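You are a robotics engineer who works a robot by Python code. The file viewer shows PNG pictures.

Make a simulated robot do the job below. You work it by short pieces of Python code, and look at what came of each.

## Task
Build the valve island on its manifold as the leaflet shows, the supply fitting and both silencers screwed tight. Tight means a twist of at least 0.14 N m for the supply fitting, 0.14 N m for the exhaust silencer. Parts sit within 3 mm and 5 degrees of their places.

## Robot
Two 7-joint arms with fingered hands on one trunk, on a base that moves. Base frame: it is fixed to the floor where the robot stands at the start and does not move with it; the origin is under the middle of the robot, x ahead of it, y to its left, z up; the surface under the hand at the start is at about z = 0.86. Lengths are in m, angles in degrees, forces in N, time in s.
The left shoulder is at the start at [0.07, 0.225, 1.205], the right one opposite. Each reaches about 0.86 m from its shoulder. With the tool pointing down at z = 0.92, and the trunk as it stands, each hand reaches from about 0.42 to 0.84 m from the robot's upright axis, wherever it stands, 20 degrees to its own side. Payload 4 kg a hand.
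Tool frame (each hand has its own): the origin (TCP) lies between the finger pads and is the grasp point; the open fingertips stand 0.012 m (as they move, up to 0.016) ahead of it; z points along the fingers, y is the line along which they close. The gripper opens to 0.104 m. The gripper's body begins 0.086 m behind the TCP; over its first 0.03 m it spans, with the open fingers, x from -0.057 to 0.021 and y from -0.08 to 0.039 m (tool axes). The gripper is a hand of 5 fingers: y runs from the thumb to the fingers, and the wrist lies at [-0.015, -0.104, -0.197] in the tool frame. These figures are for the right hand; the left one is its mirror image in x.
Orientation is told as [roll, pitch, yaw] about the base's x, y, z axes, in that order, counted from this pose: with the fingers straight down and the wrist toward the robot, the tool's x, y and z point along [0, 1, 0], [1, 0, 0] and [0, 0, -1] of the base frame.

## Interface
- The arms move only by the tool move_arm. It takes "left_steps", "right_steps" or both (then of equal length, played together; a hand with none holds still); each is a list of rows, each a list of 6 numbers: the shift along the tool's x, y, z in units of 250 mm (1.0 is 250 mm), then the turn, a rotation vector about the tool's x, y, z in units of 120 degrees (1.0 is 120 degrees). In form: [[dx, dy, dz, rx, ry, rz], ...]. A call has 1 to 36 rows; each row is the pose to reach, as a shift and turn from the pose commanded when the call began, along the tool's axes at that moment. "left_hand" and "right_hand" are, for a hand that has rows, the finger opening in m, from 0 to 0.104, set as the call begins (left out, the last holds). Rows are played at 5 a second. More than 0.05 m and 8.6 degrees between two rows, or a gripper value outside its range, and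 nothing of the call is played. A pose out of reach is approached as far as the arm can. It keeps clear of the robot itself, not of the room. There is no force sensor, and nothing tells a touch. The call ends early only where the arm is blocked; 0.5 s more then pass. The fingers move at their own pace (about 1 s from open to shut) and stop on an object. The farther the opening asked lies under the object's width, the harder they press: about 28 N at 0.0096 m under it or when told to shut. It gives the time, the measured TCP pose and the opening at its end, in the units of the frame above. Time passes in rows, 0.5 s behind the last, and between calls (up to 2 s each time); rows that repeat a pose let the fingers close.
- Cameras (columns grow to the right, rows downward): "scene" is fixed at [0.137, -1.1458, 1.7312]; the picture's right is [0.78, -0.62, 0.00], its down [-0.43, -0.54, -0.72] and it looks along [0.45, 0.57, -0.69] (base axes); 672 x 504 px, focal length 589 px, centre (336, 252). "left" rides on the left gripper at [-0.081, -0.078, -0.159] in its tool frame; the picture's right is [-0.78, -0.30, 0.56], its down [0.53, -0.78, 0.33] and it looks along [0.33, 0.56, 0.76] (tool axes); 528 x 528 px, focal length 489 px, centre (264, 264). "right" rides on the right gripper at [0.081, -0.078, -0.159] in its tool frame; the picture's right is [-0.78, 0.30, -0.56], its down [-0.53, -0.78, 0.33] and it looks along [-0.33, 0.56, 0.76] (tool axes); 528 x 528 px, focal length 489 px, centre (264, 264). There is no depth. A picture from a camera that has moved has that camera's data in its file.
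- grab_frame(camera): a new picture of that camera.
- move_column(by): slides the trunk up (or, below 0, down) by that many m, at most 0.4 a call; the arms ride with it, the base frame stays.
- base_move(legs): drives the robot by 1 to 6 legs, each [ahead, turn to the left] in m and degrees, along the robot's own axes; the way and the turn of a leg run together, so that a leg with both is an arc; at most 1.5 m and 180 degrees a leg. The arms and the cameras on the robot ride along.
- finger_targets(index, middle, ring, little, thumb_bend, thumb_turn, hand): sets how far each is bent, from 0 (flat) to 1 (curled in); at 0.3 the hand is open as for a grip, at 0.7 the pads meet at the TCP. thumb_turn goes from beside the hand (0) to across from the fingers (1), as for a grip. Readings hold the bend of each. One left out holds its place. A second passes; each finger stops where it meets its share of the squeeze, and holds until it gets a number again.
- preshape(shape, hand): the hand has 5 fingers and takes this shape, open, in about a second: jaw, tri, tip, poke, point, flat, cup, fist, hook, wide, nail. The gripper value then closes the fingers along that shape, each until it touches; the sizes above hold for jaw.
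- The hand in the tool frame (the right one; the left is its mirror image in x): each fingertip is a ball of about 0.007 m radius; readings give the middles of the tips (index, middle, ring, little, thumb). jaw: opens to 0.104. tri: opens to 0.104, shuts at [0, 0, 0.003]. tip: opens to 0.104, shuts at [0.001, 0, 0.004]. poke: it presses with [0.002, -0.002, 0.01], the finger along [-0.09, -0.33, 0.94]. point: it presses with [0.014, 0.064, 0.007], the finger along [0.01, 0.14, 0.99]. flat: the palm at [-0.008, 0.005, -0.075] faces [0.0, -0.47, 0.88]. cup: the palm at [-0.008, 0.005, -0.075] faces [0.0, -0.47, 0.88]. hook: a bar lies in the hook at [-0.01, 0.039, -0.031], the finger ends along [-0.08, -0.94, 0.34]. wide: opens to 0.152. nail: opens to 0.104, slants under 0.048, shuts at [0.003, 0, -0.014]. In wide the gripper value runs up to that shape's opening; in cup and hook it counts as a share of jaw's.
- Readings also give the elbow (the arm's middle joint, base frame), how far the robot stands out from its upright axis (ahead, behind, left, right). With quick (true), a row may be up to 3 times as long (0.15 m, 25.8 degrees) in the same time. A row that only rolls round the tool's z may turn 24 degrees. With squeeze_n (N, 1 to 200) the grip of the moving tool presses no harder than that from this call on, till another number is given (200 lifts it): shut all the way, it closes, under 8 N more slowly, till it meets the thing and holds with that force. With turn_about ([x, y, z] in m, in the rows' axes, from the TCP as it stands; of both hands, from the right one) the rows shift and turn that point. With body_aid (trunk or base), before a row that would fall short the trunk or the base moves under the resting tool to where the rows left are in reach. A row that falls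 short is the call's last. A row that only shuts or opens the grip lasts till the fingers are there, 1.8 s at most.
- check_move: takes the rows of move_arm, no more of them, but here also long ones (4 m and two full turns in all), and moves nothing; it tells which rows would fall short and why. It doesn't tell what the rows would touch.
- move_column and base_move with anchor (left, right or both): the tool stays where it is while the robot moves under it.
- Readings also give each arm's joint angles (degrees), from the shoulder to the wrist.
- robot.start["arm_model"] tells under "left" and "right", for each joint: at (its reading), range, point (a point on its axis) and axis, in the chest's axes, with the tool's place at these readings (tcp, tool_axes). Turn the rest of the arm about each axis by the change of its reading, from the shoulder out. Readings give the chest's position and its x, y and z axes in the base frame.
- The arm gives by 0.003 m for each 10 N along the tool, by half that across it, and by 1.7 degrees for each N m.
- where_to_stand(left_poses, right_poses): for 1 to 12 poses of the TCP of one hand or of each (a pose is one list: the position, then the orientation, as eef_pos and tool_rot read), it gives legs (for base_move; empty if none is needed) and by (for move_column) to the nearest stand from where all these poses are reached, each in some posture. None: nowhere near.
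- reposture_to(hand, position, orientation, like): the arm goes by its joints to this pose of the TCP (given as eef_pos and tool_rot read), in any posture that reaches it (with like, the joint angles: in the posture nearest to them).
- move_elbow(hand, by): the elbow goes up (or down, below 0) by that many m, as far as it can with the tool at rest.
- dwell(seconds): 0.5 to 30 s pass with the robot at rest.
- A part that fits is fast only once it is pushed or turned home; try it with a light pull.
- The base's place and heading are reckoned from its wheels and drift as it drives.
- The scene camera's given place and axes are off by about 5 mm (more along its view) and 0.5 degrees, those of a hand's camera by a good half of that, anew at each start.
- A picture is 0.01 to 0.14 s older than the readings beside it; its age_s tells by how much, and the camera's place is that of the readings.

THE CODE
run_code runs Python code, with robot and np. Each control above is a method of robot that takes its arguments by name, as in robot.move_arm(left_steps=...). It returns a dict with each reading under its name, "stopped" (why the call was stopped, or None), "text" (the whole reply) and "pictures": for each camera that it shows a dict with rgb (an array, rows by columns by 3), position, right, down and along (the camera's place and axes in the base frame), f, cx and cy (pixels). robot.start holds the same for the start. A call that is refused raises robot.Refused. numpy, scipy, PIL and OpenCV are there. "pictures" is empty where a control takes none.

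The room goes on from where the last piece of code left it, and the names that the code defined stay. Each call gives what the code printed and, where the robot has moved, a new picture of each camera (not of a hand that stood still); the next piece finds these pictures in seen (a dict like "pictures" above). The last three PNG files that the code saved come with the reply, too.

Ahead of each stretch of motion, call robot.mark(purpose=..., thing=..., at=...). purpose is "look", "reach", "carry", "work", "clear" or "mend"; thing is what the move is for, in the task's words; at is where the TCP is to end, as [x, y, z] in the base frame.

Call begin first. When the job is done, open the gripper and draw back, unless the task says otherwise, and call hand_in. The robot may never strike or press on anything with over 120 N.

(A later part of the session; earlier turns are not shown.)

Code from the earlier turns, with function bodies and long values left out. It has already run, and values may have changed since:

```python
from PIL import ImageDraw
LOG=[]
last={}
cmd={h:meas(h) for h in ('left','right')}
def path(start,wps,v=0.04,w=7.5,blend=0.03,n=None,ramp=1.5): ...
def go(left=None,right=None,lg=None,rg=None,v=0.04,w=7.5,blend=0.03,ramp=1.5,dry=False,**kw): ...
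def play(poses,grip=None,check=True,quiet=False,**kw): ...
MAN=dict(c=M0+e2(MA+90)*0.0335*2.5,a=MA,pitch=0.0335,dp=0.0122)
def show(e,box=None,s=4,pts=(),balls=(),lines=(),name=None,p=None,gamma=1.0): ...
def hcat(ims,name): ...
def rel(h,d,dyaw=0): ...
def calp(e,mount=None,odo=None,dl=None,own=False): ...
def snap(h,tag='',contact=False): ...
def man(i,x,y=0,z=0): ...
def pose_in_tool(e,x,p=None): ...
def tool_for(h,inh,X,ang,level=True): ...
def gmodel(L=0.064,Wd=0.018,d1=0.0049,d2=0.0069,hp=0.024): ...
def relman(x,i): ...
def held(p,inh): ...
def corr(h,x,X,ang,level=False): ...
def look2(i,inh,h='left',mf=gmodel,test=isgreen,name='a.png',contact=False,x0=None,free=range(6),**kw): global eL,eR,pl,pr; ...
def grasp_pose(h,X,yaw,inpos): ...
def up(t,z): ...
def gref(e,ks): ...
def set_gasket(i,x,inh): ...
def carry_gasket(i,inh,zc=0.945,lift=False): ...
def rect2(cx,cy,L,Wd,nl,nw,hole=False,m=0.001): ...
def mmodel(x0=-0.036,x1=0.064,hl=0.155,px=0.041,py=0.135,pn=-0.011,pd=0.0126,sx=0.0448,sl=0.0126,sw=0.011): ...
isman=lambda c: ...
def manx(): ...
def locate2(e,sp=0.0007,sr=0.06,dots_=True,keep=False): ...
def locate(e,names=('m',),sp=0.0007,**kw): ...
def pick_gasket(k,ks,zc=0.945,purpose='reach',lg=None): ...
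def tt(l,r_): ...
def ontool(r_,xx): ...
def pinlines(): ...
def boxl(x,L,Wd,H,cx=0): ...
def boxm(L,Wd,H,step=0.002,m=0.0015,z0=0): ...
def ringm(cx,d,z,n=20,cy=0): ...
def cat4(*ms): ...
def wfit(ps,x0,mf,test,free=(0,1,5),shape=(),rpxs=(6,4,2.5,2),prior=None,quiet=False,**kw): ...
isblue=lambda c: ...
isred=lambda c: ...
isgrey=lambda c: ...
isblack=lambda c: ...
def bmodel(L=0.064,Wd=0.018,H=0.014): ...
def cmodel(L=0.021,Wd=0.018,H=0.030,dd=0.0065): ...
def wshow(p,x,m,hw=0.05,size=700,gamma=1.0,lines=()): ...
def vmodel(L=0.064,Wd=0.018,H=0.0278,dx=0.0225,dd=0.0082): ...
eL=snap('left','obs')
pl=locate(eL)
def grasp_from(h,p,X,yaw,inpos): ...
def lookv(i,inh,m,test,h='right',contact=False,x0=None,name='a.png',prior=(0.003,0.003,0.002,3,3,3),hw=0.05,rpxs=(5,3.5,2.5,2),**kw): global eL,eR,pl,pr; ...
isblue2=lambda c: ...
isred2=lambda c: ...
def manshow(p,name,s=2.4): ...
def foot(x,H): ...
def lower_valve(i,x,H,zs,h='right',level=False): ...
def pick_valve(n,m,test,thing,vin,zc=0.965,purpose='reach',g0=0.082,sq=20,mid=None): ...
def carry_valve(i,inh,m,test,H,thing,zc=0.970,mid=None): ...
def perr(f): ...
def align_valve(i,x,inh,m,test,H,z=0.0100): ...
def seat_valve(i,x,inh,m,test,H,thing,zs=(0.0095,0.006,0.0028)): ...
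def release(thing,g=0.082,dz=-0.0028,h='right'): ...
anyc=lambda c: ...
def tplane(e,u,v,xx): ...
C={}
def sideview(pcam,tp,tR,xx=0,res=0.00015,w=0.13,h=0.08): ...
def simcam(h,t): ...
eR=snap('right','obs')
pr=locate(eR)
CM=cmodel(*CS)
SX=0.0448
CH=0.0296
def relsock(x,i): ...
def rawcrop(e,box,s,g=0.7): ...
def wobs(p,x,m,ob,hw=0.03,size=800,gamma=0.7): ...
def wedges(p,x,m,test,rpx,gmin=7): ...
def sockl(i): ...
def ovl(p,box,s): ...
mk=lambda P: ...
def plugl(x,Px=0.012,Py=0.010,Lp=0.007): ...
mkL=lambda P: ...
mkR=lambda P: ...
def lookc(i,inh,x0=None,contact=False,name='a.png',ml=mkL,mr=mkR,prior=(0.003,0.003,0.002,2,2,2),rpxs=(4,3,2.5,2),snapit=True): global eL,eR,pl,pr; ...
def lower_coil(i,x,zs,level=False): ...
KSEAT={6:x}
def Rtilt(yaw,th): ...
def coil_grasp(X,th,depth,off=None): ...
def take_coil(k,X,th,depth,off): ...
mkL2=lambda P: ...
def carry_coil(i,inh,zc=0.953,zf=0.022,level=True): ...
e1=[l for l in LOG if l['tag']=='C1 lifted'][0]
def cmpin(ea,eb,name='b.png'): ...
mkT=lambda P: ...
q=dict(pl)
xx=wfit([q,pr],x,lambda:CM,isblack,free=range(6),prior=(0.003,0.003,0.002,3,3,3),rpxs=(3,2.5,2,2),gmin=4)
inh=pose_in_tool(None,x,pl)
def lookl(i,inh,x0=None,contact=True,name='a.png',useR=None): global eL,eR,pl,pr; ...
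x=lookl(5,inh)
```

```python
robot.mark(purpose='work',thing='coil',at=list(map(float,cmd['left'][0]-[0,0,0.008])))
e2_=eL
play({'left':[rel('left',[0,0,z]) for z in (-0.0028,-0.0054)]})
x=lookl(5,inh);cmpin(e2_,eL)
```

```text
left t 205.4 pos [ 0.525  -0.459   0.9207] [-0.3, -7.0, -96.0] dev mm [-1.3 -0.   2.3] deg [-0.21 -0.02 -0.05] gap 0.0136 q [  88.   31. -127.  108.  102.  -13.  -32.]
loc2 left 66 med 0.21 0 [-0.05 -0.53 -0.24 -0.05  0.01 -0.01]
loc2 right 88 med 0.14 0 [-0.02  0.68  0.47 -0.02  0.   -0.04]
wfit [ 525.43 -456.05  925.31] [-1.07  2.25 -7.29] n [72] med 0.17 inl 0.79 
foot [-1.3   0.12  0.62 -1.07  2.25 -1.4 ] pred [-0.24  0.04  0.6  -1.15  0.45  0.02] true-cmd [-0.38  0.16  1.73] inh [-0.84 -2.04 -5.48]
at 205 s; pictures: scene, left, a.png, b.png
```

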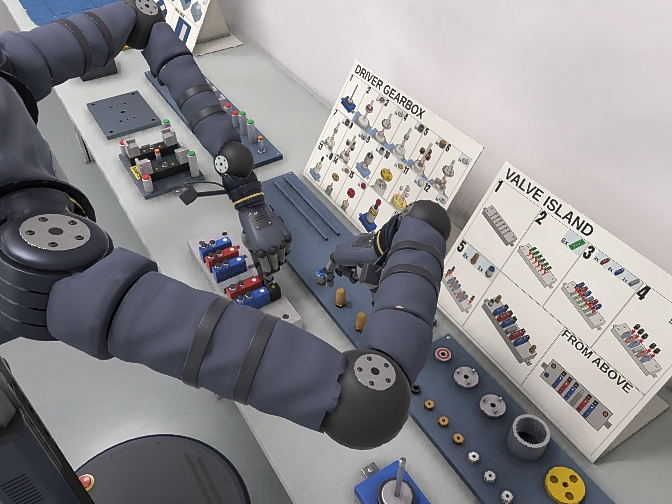

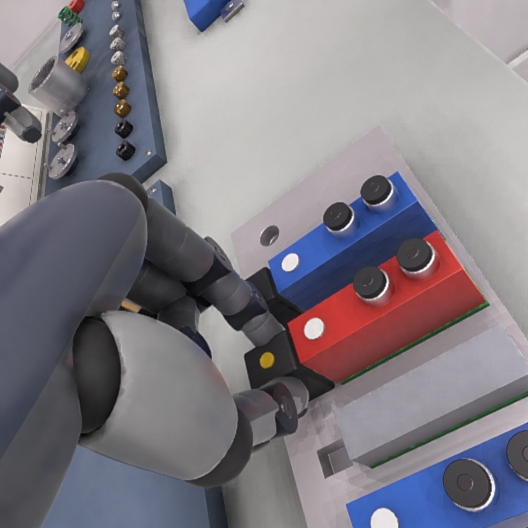

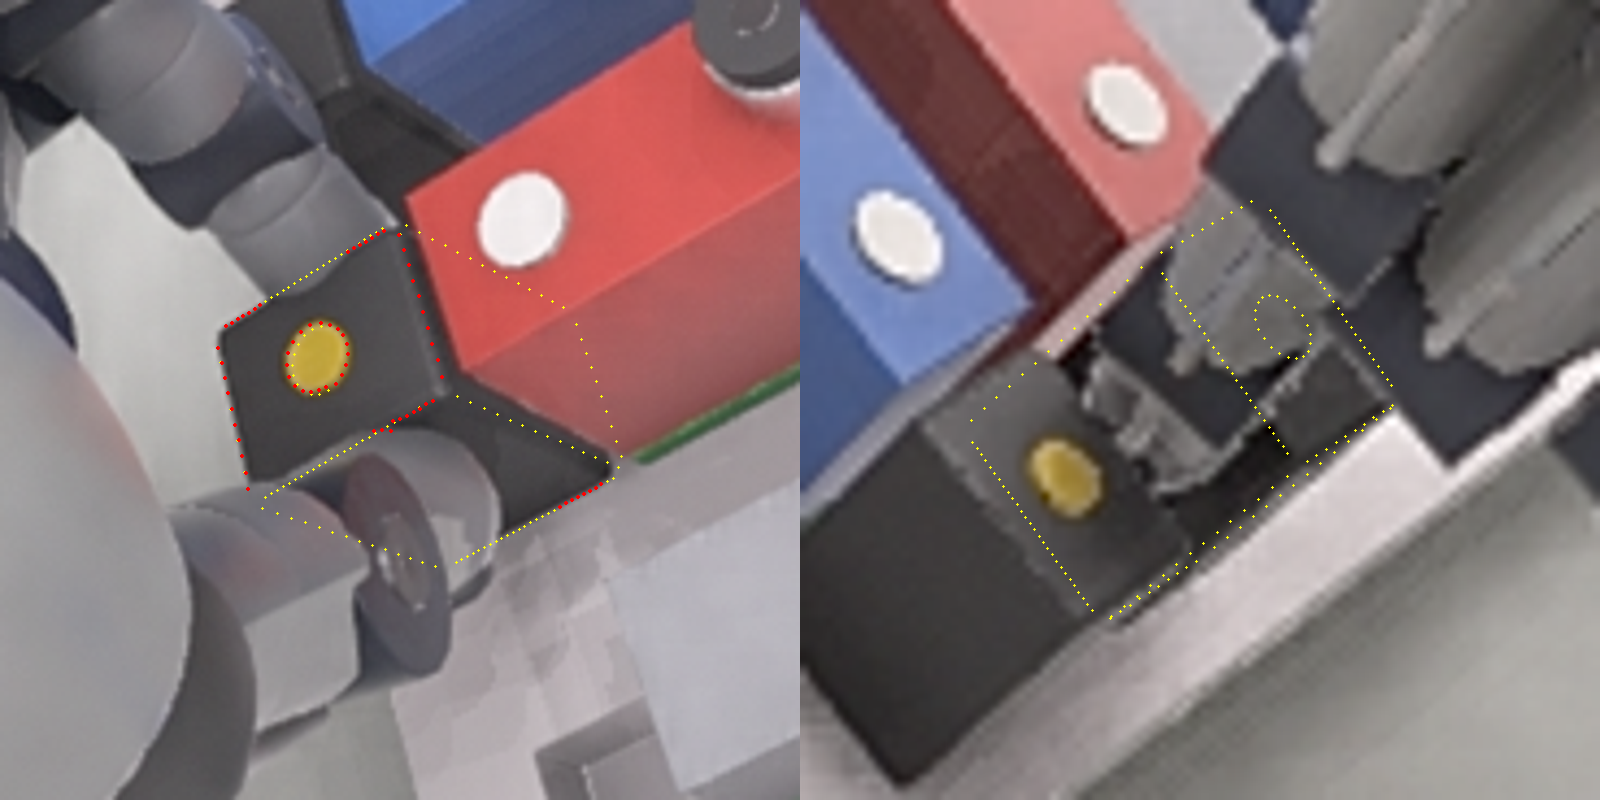

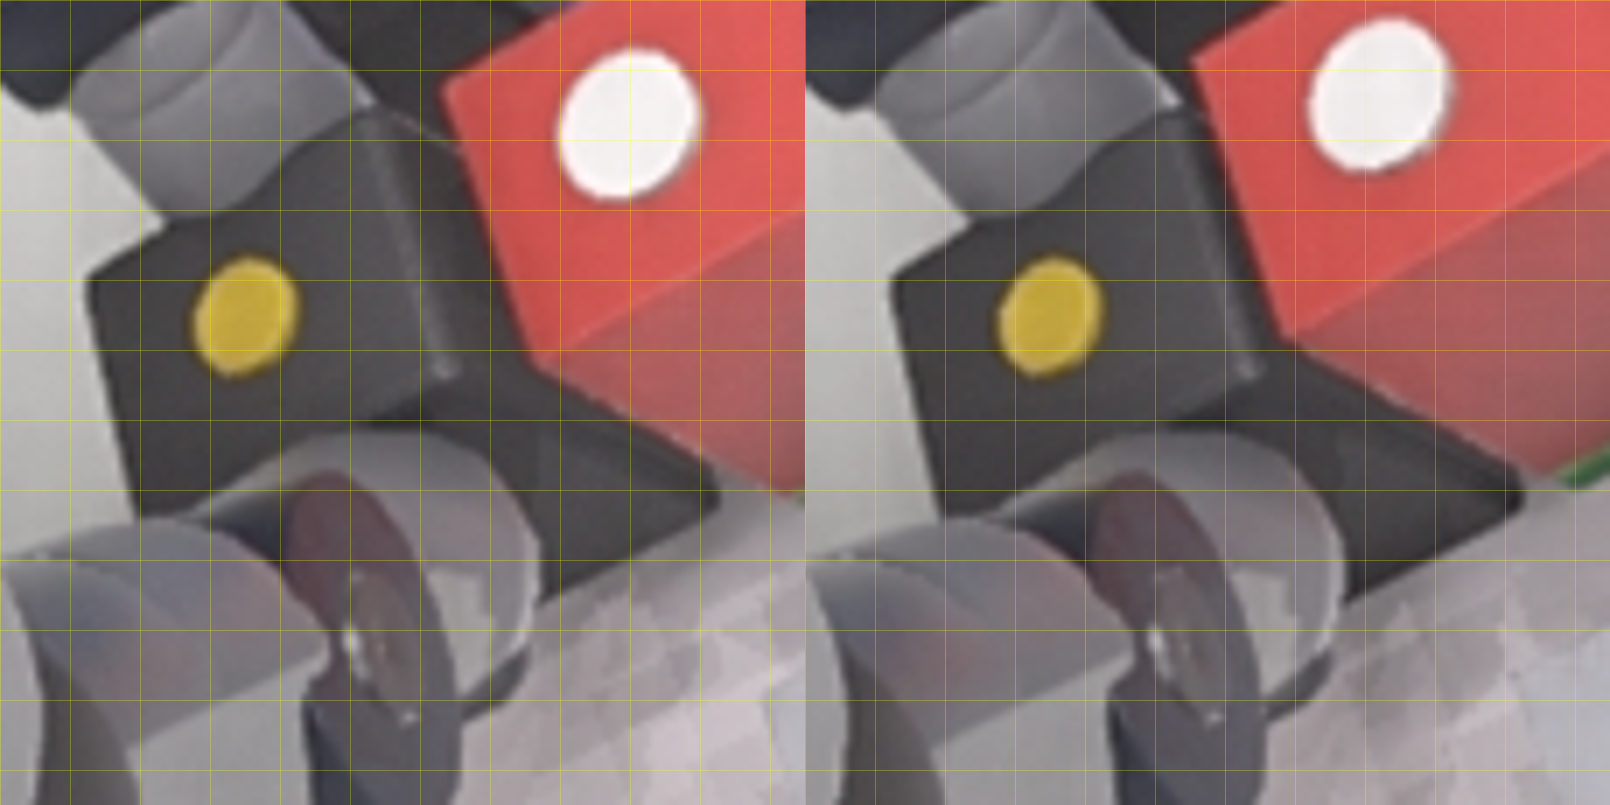

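```python
play({'left':[rel('left',[0,0,z]) for z in (-0.0025,-0.0042,-0.0042,0.0,0.0036)]})
x=lookl(5,inh);cmpin(e2_,eL)
```

```text
left t 206.6 pos [ 0.5258 -0.4571  0.9209] [-0.5, -6.8, -96.1] dev mm [-0.5  1.9 -1.1] deg [ 0.01  0.16 -0.18] gap 0.0134 q [  89.   31. -127.  108.  102.  -13.  -32.]
loc2 left 68 med 0.25 0 [ 0.13 -2.16 -0.44 -0.09  0.02  0.03]
loc2 right 86 med 0.11 0 [ 0.25  0.37  0.28 -0.01 -0.   -0.02]
wfit [ 525.5  -456.37  925.42] [-0.21  2.51 -7.11] n [73] med 0.21 inl 0.67 
foot [-1.32  0.25  0.73 -0.21  2.51 -1.22] pred [-0.05 -0.1   0.71 -1.    0.6  -0.03] true-cmd [-0.15 -0.06 -1.77] inh [-1.   -1.94 -5.47]
at 207 s; pictures: scene, a.png, b.png
```

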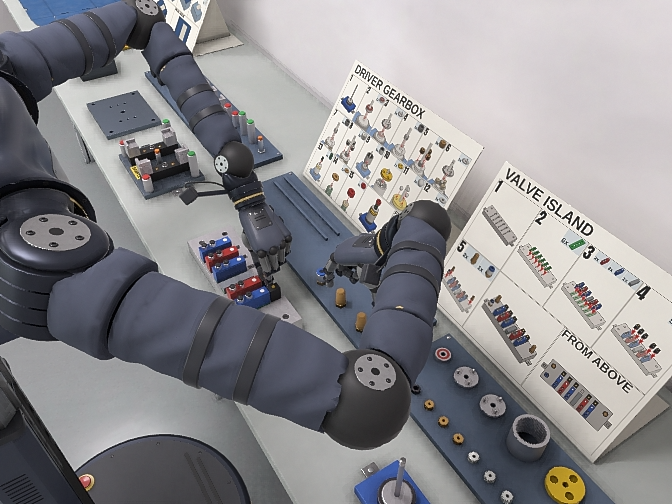

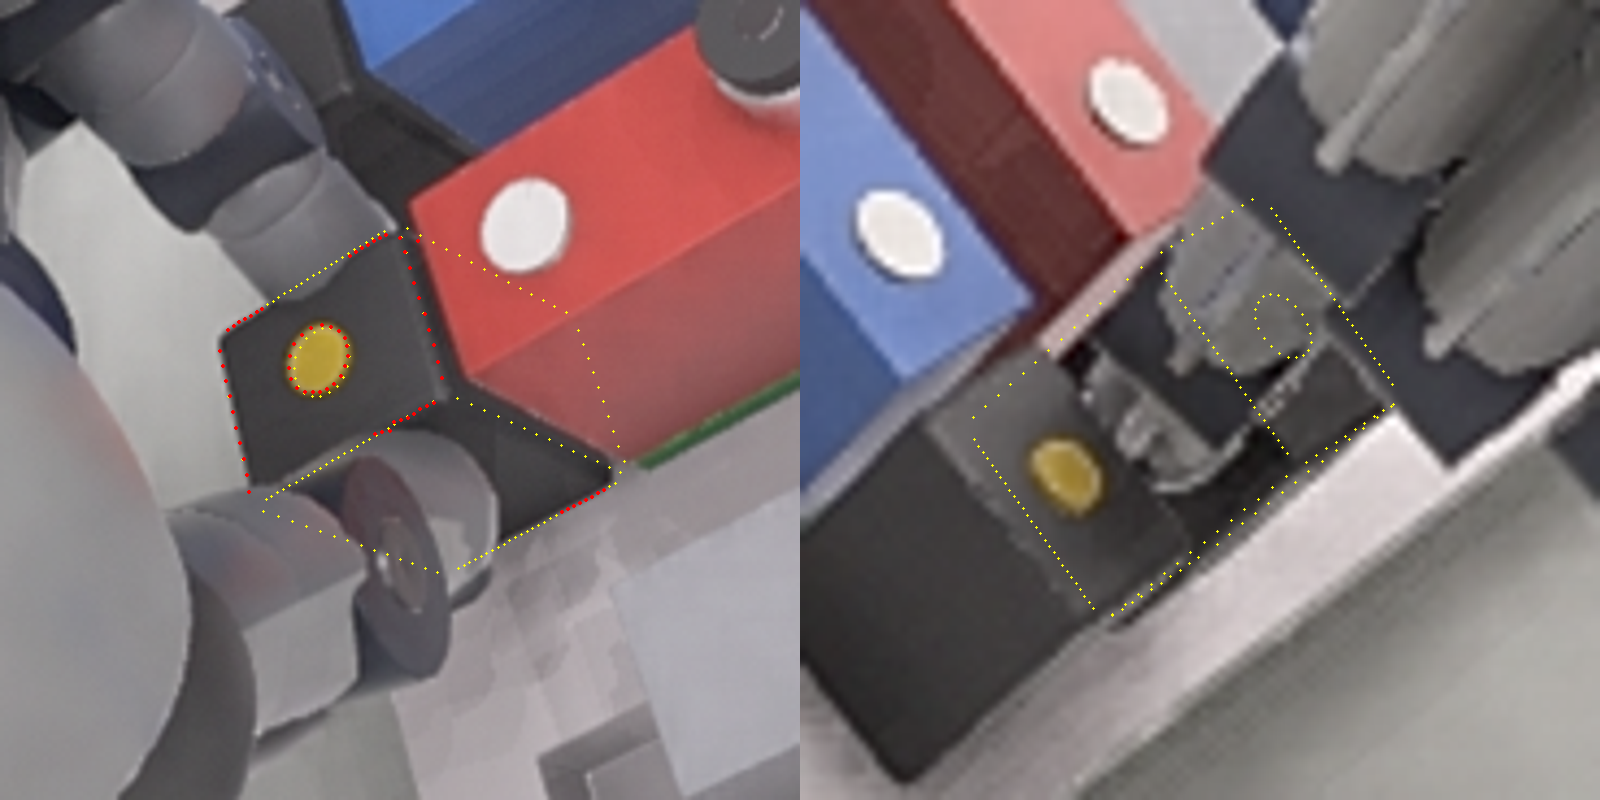

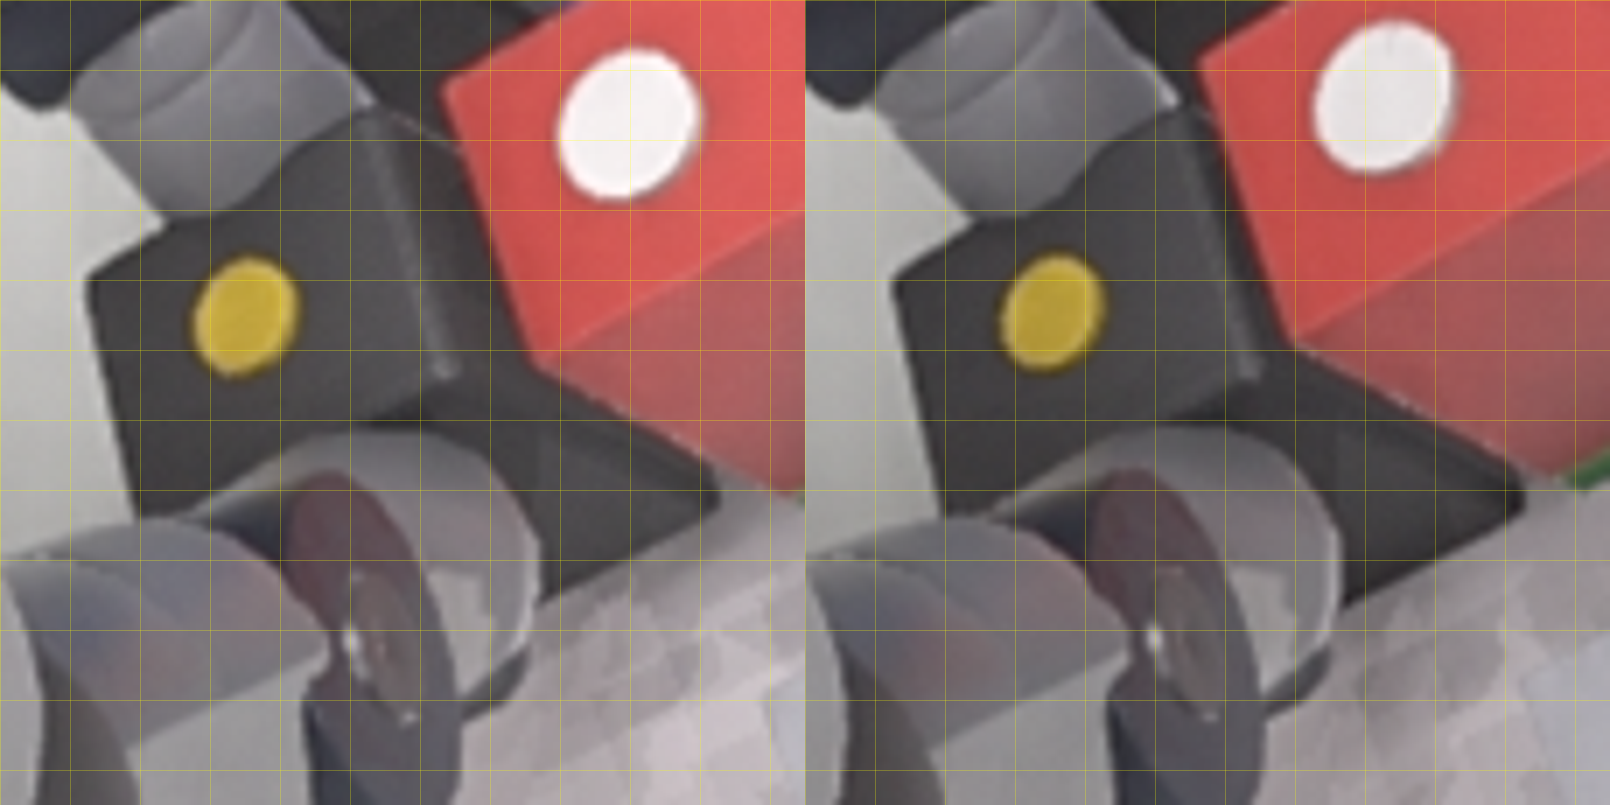

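```python
KSEAT[5]=x
def leave_coil():
    robot.mark(purpose='clear',thing='coil',at=list(map(float,cmd['left'][0]+[0,0,0.02])))
    play({'left':[rel('left',d) for d in ([0,0.0005,0],[0,0.001,0.004],[0,0.001,0.012],[0,0.001,0.022])]},{'left':0.0195})
def to_coil(k,th,depth,zc=0.96):
    t=coil_grasp(C[k][:3],th,depth)
    robot.mark(purpose='reach',thing='coil',at=list(map(float,t[0])))
    go(left=[up(cmd['left'],zc),up(t,zc),up(t,0.928)],lg=0.027,v=0.04,blend=0.025)
    e=snap('left','C%d above'%k);p=calp(e);p['mask']=mk
    x=wfit(p,C[k],lambda:CM,isblack,free=(0,1,5),rpxs=(6,4,2.5,2),gmin=4)
    print('d',(x-C[k])[:3]*1e3, 'tp-cp',(p['tp']-e['cp'])*1e3, last['left_fingertips'][0],last['left_fingertips'][4])
    wshow(p,x,CM,hw=0.06,size=800,gamma=0.75).save('a.png');return x[:3]+[-0.0004,0.0004,0],p['tp']-e['cp']
leave_coil()
X,off=to_coil(2,0,0.009)
eR=snap('right','after K5');pr=locate(eR);show(pr,(180,60,330,210),6,p=pr,gamma=0.8).save('b.png')
```

```text
left t 208.4 pos [ 0.5251 -0.4571  0.9456] [-0.4, -7.1, -96.1] dev mm [-1.2  0.9  1.6] deg [-0.3   0.09 -0.17] gap 0.0205 q [  92.   32. -126.  111.  102.  -14.  -30.]
left t 210.9 pos [ 0.6584 -0.2239  0.9284] [-0.1, -0.3, -96.1] dev mm [-0.   1.7  0.4] deg [-0.29  0.13 -0.4 ] gap 0.0257 q [  81.   55. -109.   84.  129.  -51.  -83.]
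wfit [ 657.92 -224.44  906.53] [ 0.    0.   -4.79] n [122] med 0.20 inl 0.79 
d [ 0.3643 -0.7888  0.    ] tp-cp [-0.2023  1.5378  1.0597] [-0.0005, 0.0202, 0.0041] [0.0004, -0.0207, 0.0032]
loc2 right 172 med 0.11 0 [ 0.27  0.62  0.36  0.04 -0.    0.04]
at 211 s; pictures: scene, left, a.png, b.png
```

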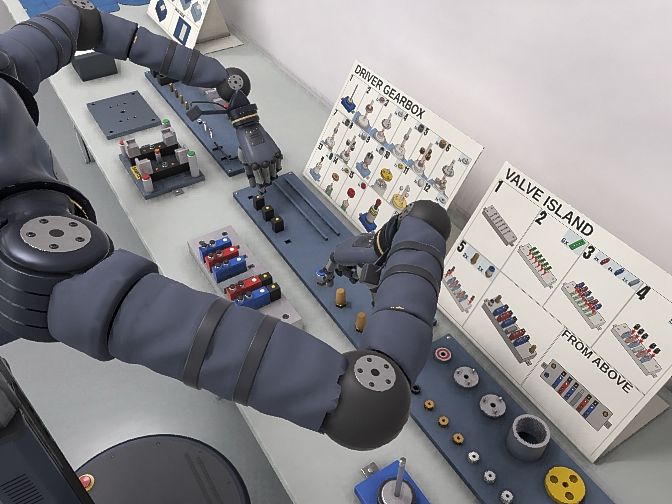

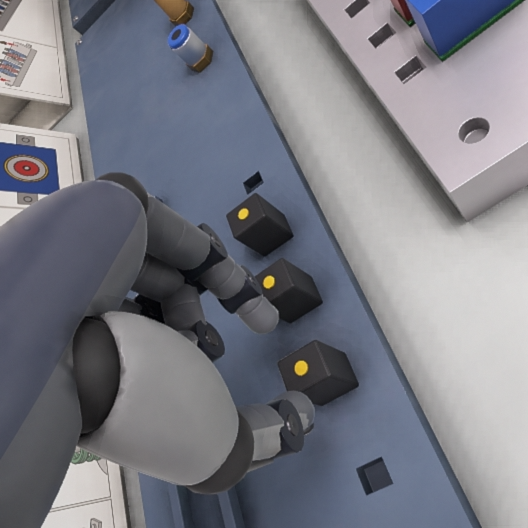

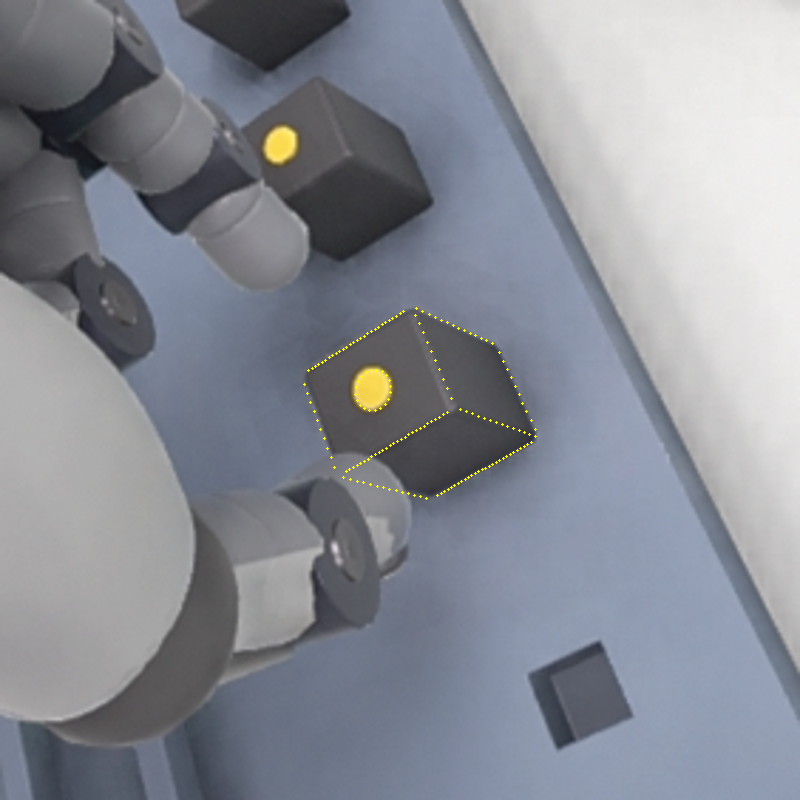

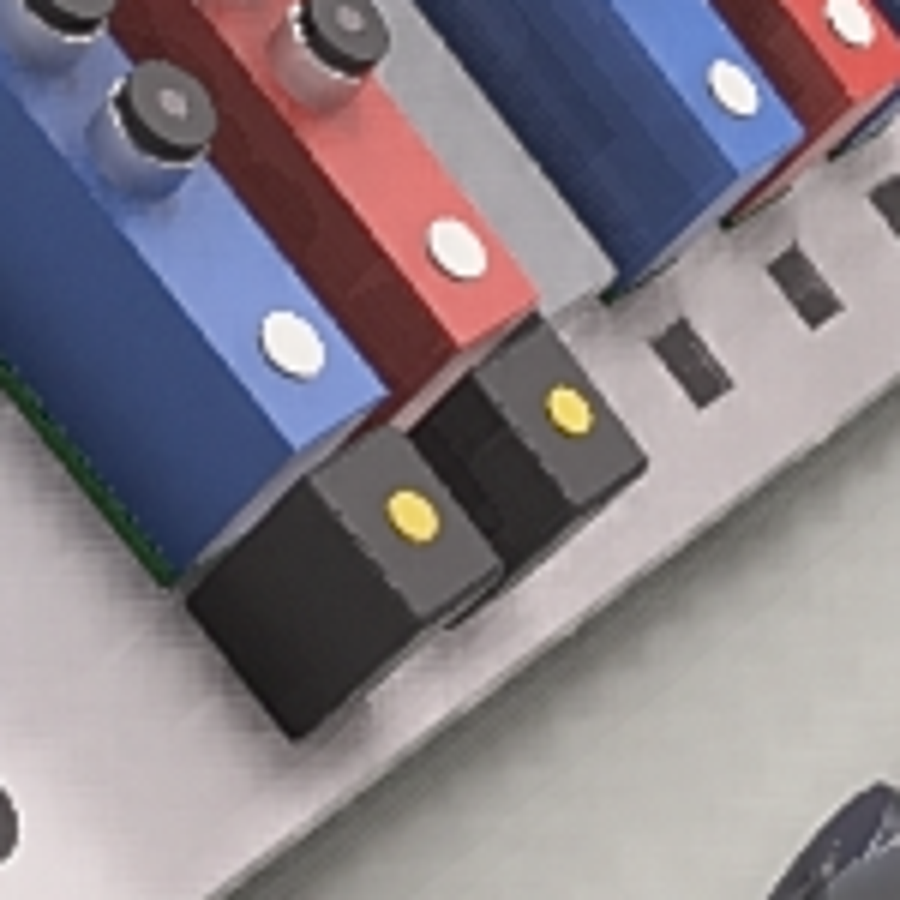

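```python
inh=take_coil(2,X+[0,0.0013,0],0,0.008,off)
e1=LOG[-1]
assert 0.011<last['left_finger_gap']<0.017
robot.mark(purpose='carry',thing='coil',at=list(map(float,man(3,SX,0,0.025))))
def carry_coil(i,inh,zc=0.953,zf=0.022,level=True):
    t=tool_for('left',inh,man(i,SX+0.0015,0,zf+CH),MAN['a'],level)
    s0=cmd['left'];a=[up(s0,s0[0][2]+0.004),up(s0,s0[0][2]+0.012)]
    ps=a+path(a[-1],[up(s0,zc),up(t,zc),t],0.04,7.5,0.012,ramp=1.2)
    play({'left':ps})
    return lookc(i,inh,ml=lambda P:mkL2(P)|((P[:,0]<-0.008)&(P[:,2]>-0.014)&(P[:,1]<0)))
x=carry_coil(3,inh,zf=0.018);cmpin(e1,eL)
```

```text
left t 211.8 pos [ 0.6584 -0.2223  0.9004] [-0.1, -0.3, -96.0] dev mm [ 0.2  2.7 -0.7] deg [-0.29  0.13 -0.3 ] gap 0.0257 q [  79.   53. -110.   82.  131.  -49.  -86.]
left t 213.9 pos [ 0.6579 -0.2237  0.9012] [0.0, -0.3, -96.0] dev mm [-0.3  1.3  0.1] deg [-0.3   0.03 -0.3 ] gap 0.0131 q [  79.   53. -110.   82.  131.  -49.  -86.]
wfit [ 658.71 -224.08  906.53] [-0.76  0.46 -7.  ] n [123] med 0.21 inl 0.79 
inh [ 0.0868 -0.5892 -6.1843] [-0.0015, 0.0126, 0.0043] [-0.0005, -0.0149, 0.0034]
left t 216.5 pos [ 0.5332 -0.3918  0.9358] [0.3, 0.6, -95.1] dev mm [-0.9  1.   0.3] deg [ 0.09  0.14 -0.17] gap 0.0131 q [  91.   41. -124.  114.   93.  -24.  -26.]
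loc2 left 107 med 0.23 0 [-0.35 -0.6  -0.29 -0.09  0.02  0.06]
loc2 right 120 med 0.11 0 [ 0.11  0.85  0.49  0.01 -0.01  0.03]
wfit [ 533.7  -391.7   942.53] [ 0.01 -0.44 -5.79] n [79, 42] med 0.17 inl 0.74 
foot [ 1.73 -0.62 17.81  0.01 -0.44  0.1 ] pred [ 1.22 -0.76 17.62] true-cmd [-0.72  0.51  0.67] inh [ 0.28 -0.71 -6.38]
at 217 s; pictures: scene, left, a.png, b.png
```

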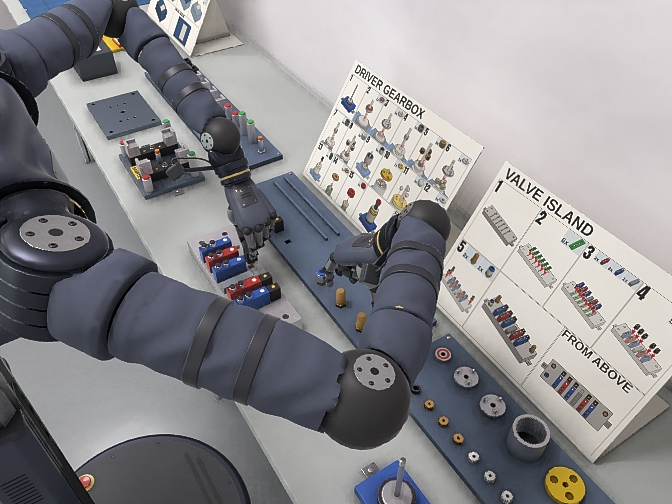

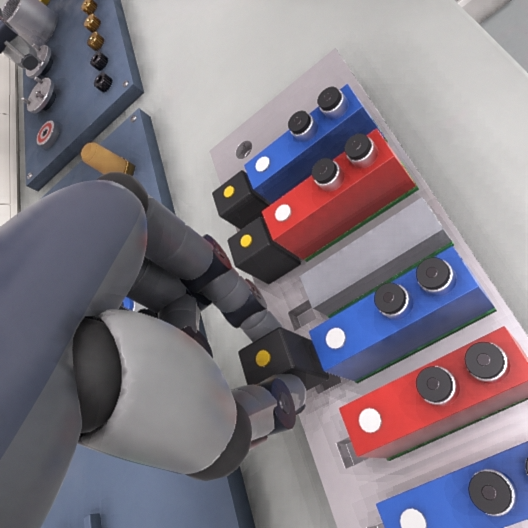

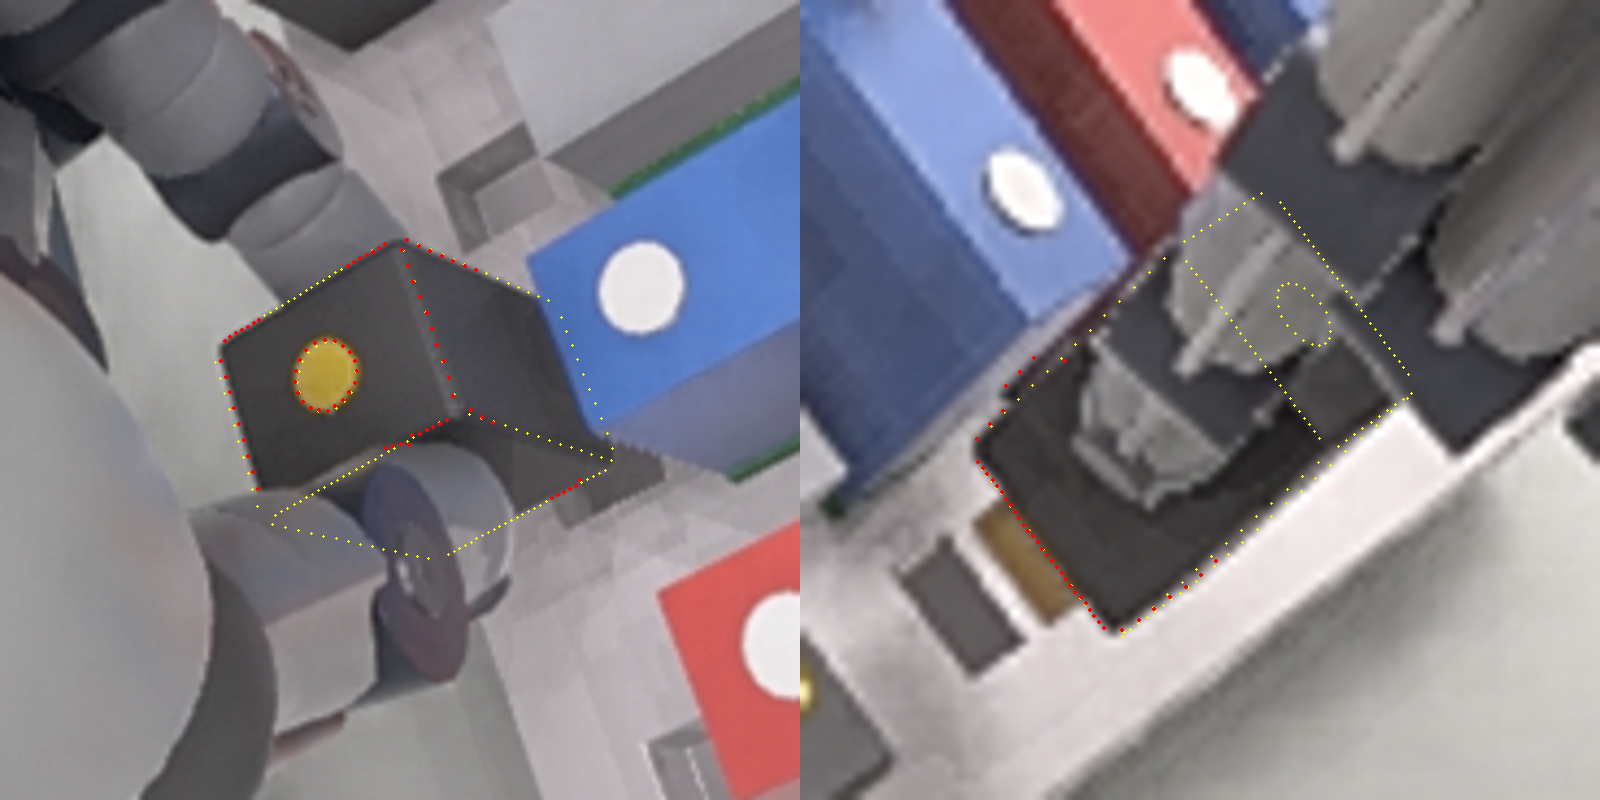

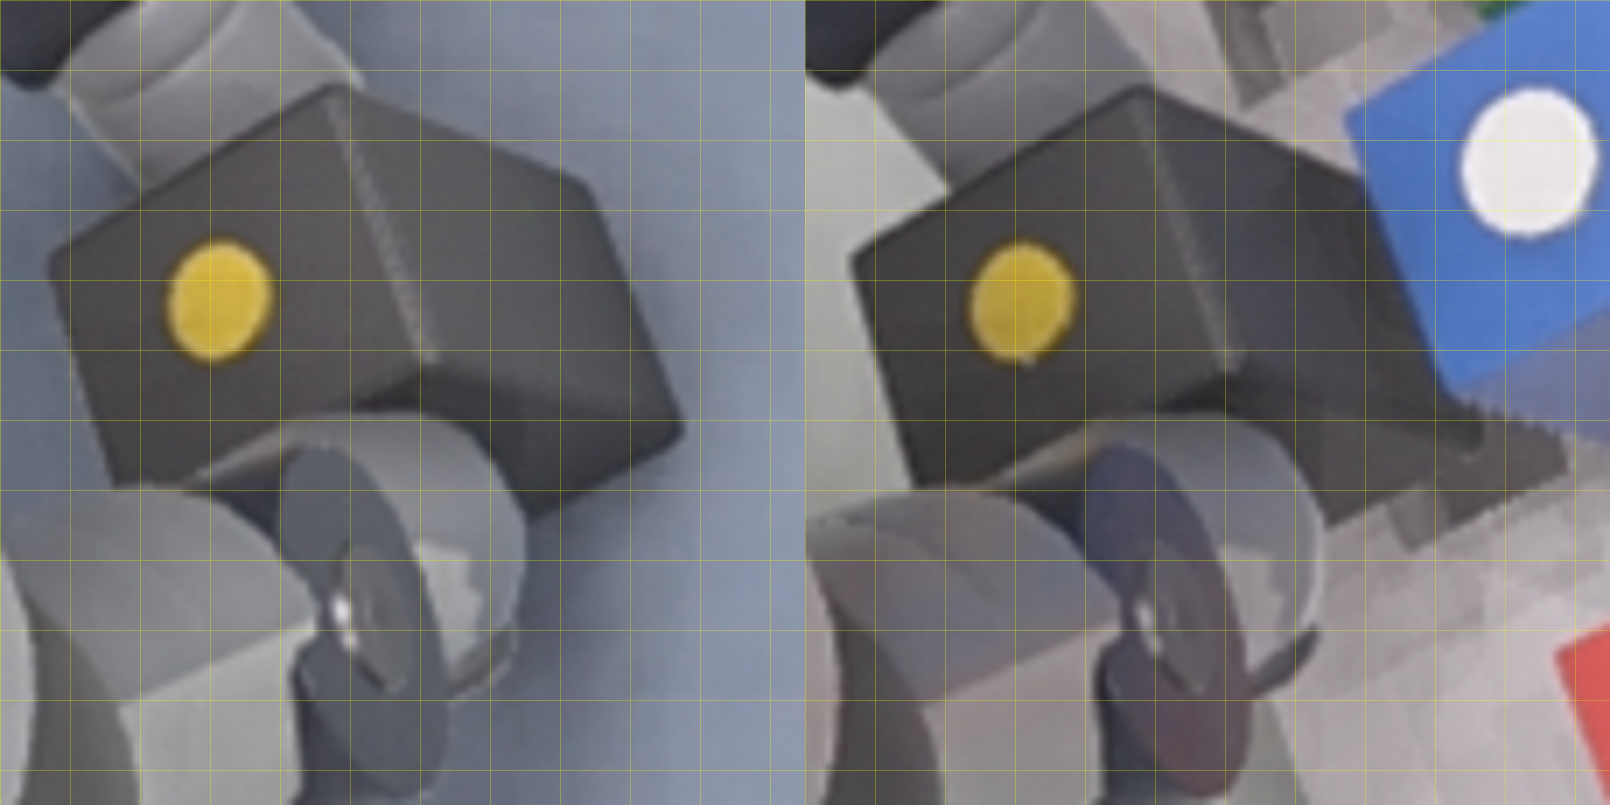

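```python
def seat_coil(i,x,zs=(0.014,0.010,0.0065,0.003)):
    global inh
    inh=pose_in_tool(None,x,pl);e1=eL
    lower_coil(i,x,zs)
    lookl(i,inh,name='c.png');f=relsock(held(pl,inh),i);print('foot by hand',f)
    if f[2]>zs[-1]*1e3+1.9: cmpin(e1,eL);return False
    robot.mark(purpose='work',thing='coil',at=list(map(float,cmd['left'][0]-[0,0,0.003])))
    z0=-(f[2]-0.4)*1e-3
    play({'left':[rel('left',[0,0,z0+z]) for z in (0,-0.003,-0.0048,-0.0048,0.0,0.0033)]})
    x=lookl(i,inh);f=relsock(held(pl,inh),i);print('foot by hand',f);cmpin(e1,eL);KSEAT[i]=x
    return f[2]<1.6
print(seat_coil(3,x))
```

```text
left t 217.8 pos [ 0.5324 -0.3916  0.9221] [0.3, 0.6, -95.1] dev mm [-0.1  0.4  1.4] deg [ 0.09  0.14 -0.07] gap 0.013 q [  89.   40. -125.  113.   92.  -23.  -26.]
loc2 left 96 med 0.14 0 [-0.09 -0.08 -0.43 -0.07  0.01  0.05]
loc2 right 99 med 0.16 0 [-0.02  0.56  0.44  0.01  0.01  0.05]
wfit [ 531.47 -390.32  928.15] [-0.33  0.76 -5.03] n [73] med 0.22 inl 0.73 
foot [-1.25  0.34  3.43 -0.33  0.76  0.85] pred [ 0.14  0.36  3.43  0.   -0.44  0.08] true-cmd [-0.55  0.85  1.1 ] inh [-0.49 -0.88 -6.38]
foot by hand [ 0.14  0.36  3.43  0.   -0.44  0.08]
left t 219.2 pos [ 0.5334 -0.3905  0.9189] [0.2, 0.7, -95.2] dev mm [ 0.9  1.5 -2. ] deg [ 0.2   0.23 -0.17] gap 0.0128 q [  89.   40. -125.  113.   92.  -23.  -26.]
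loc2 left 94 med 0.25 0 [-0.26 -1.19 -0.04 -0.08  0.02  0.03]
loc2 right 104 med 0.14 0 [ 0.78  0.02 -0.01  0.04 -0.01  0.02]
wfit [ 532.23 -390.71  925.6 ] [ 0.08  2.44 -5.02] n [74] med 0.25 inl 0.74 
foot [-1.32  0.23  0.91  0.08  2.44  0.86] pred [ 0.83  0.21  0.88  0.08 -0.33  0.01] true-cmd [ 0.17  0.6  -1.72] inh [-0.44 -0.76 -6.38]
foot by hand [ 0.83  0.21  0.88  0.08 -0.33  0.01]
True
at 219 s; pictures: scene, left, c.png, a.png, b.png
```

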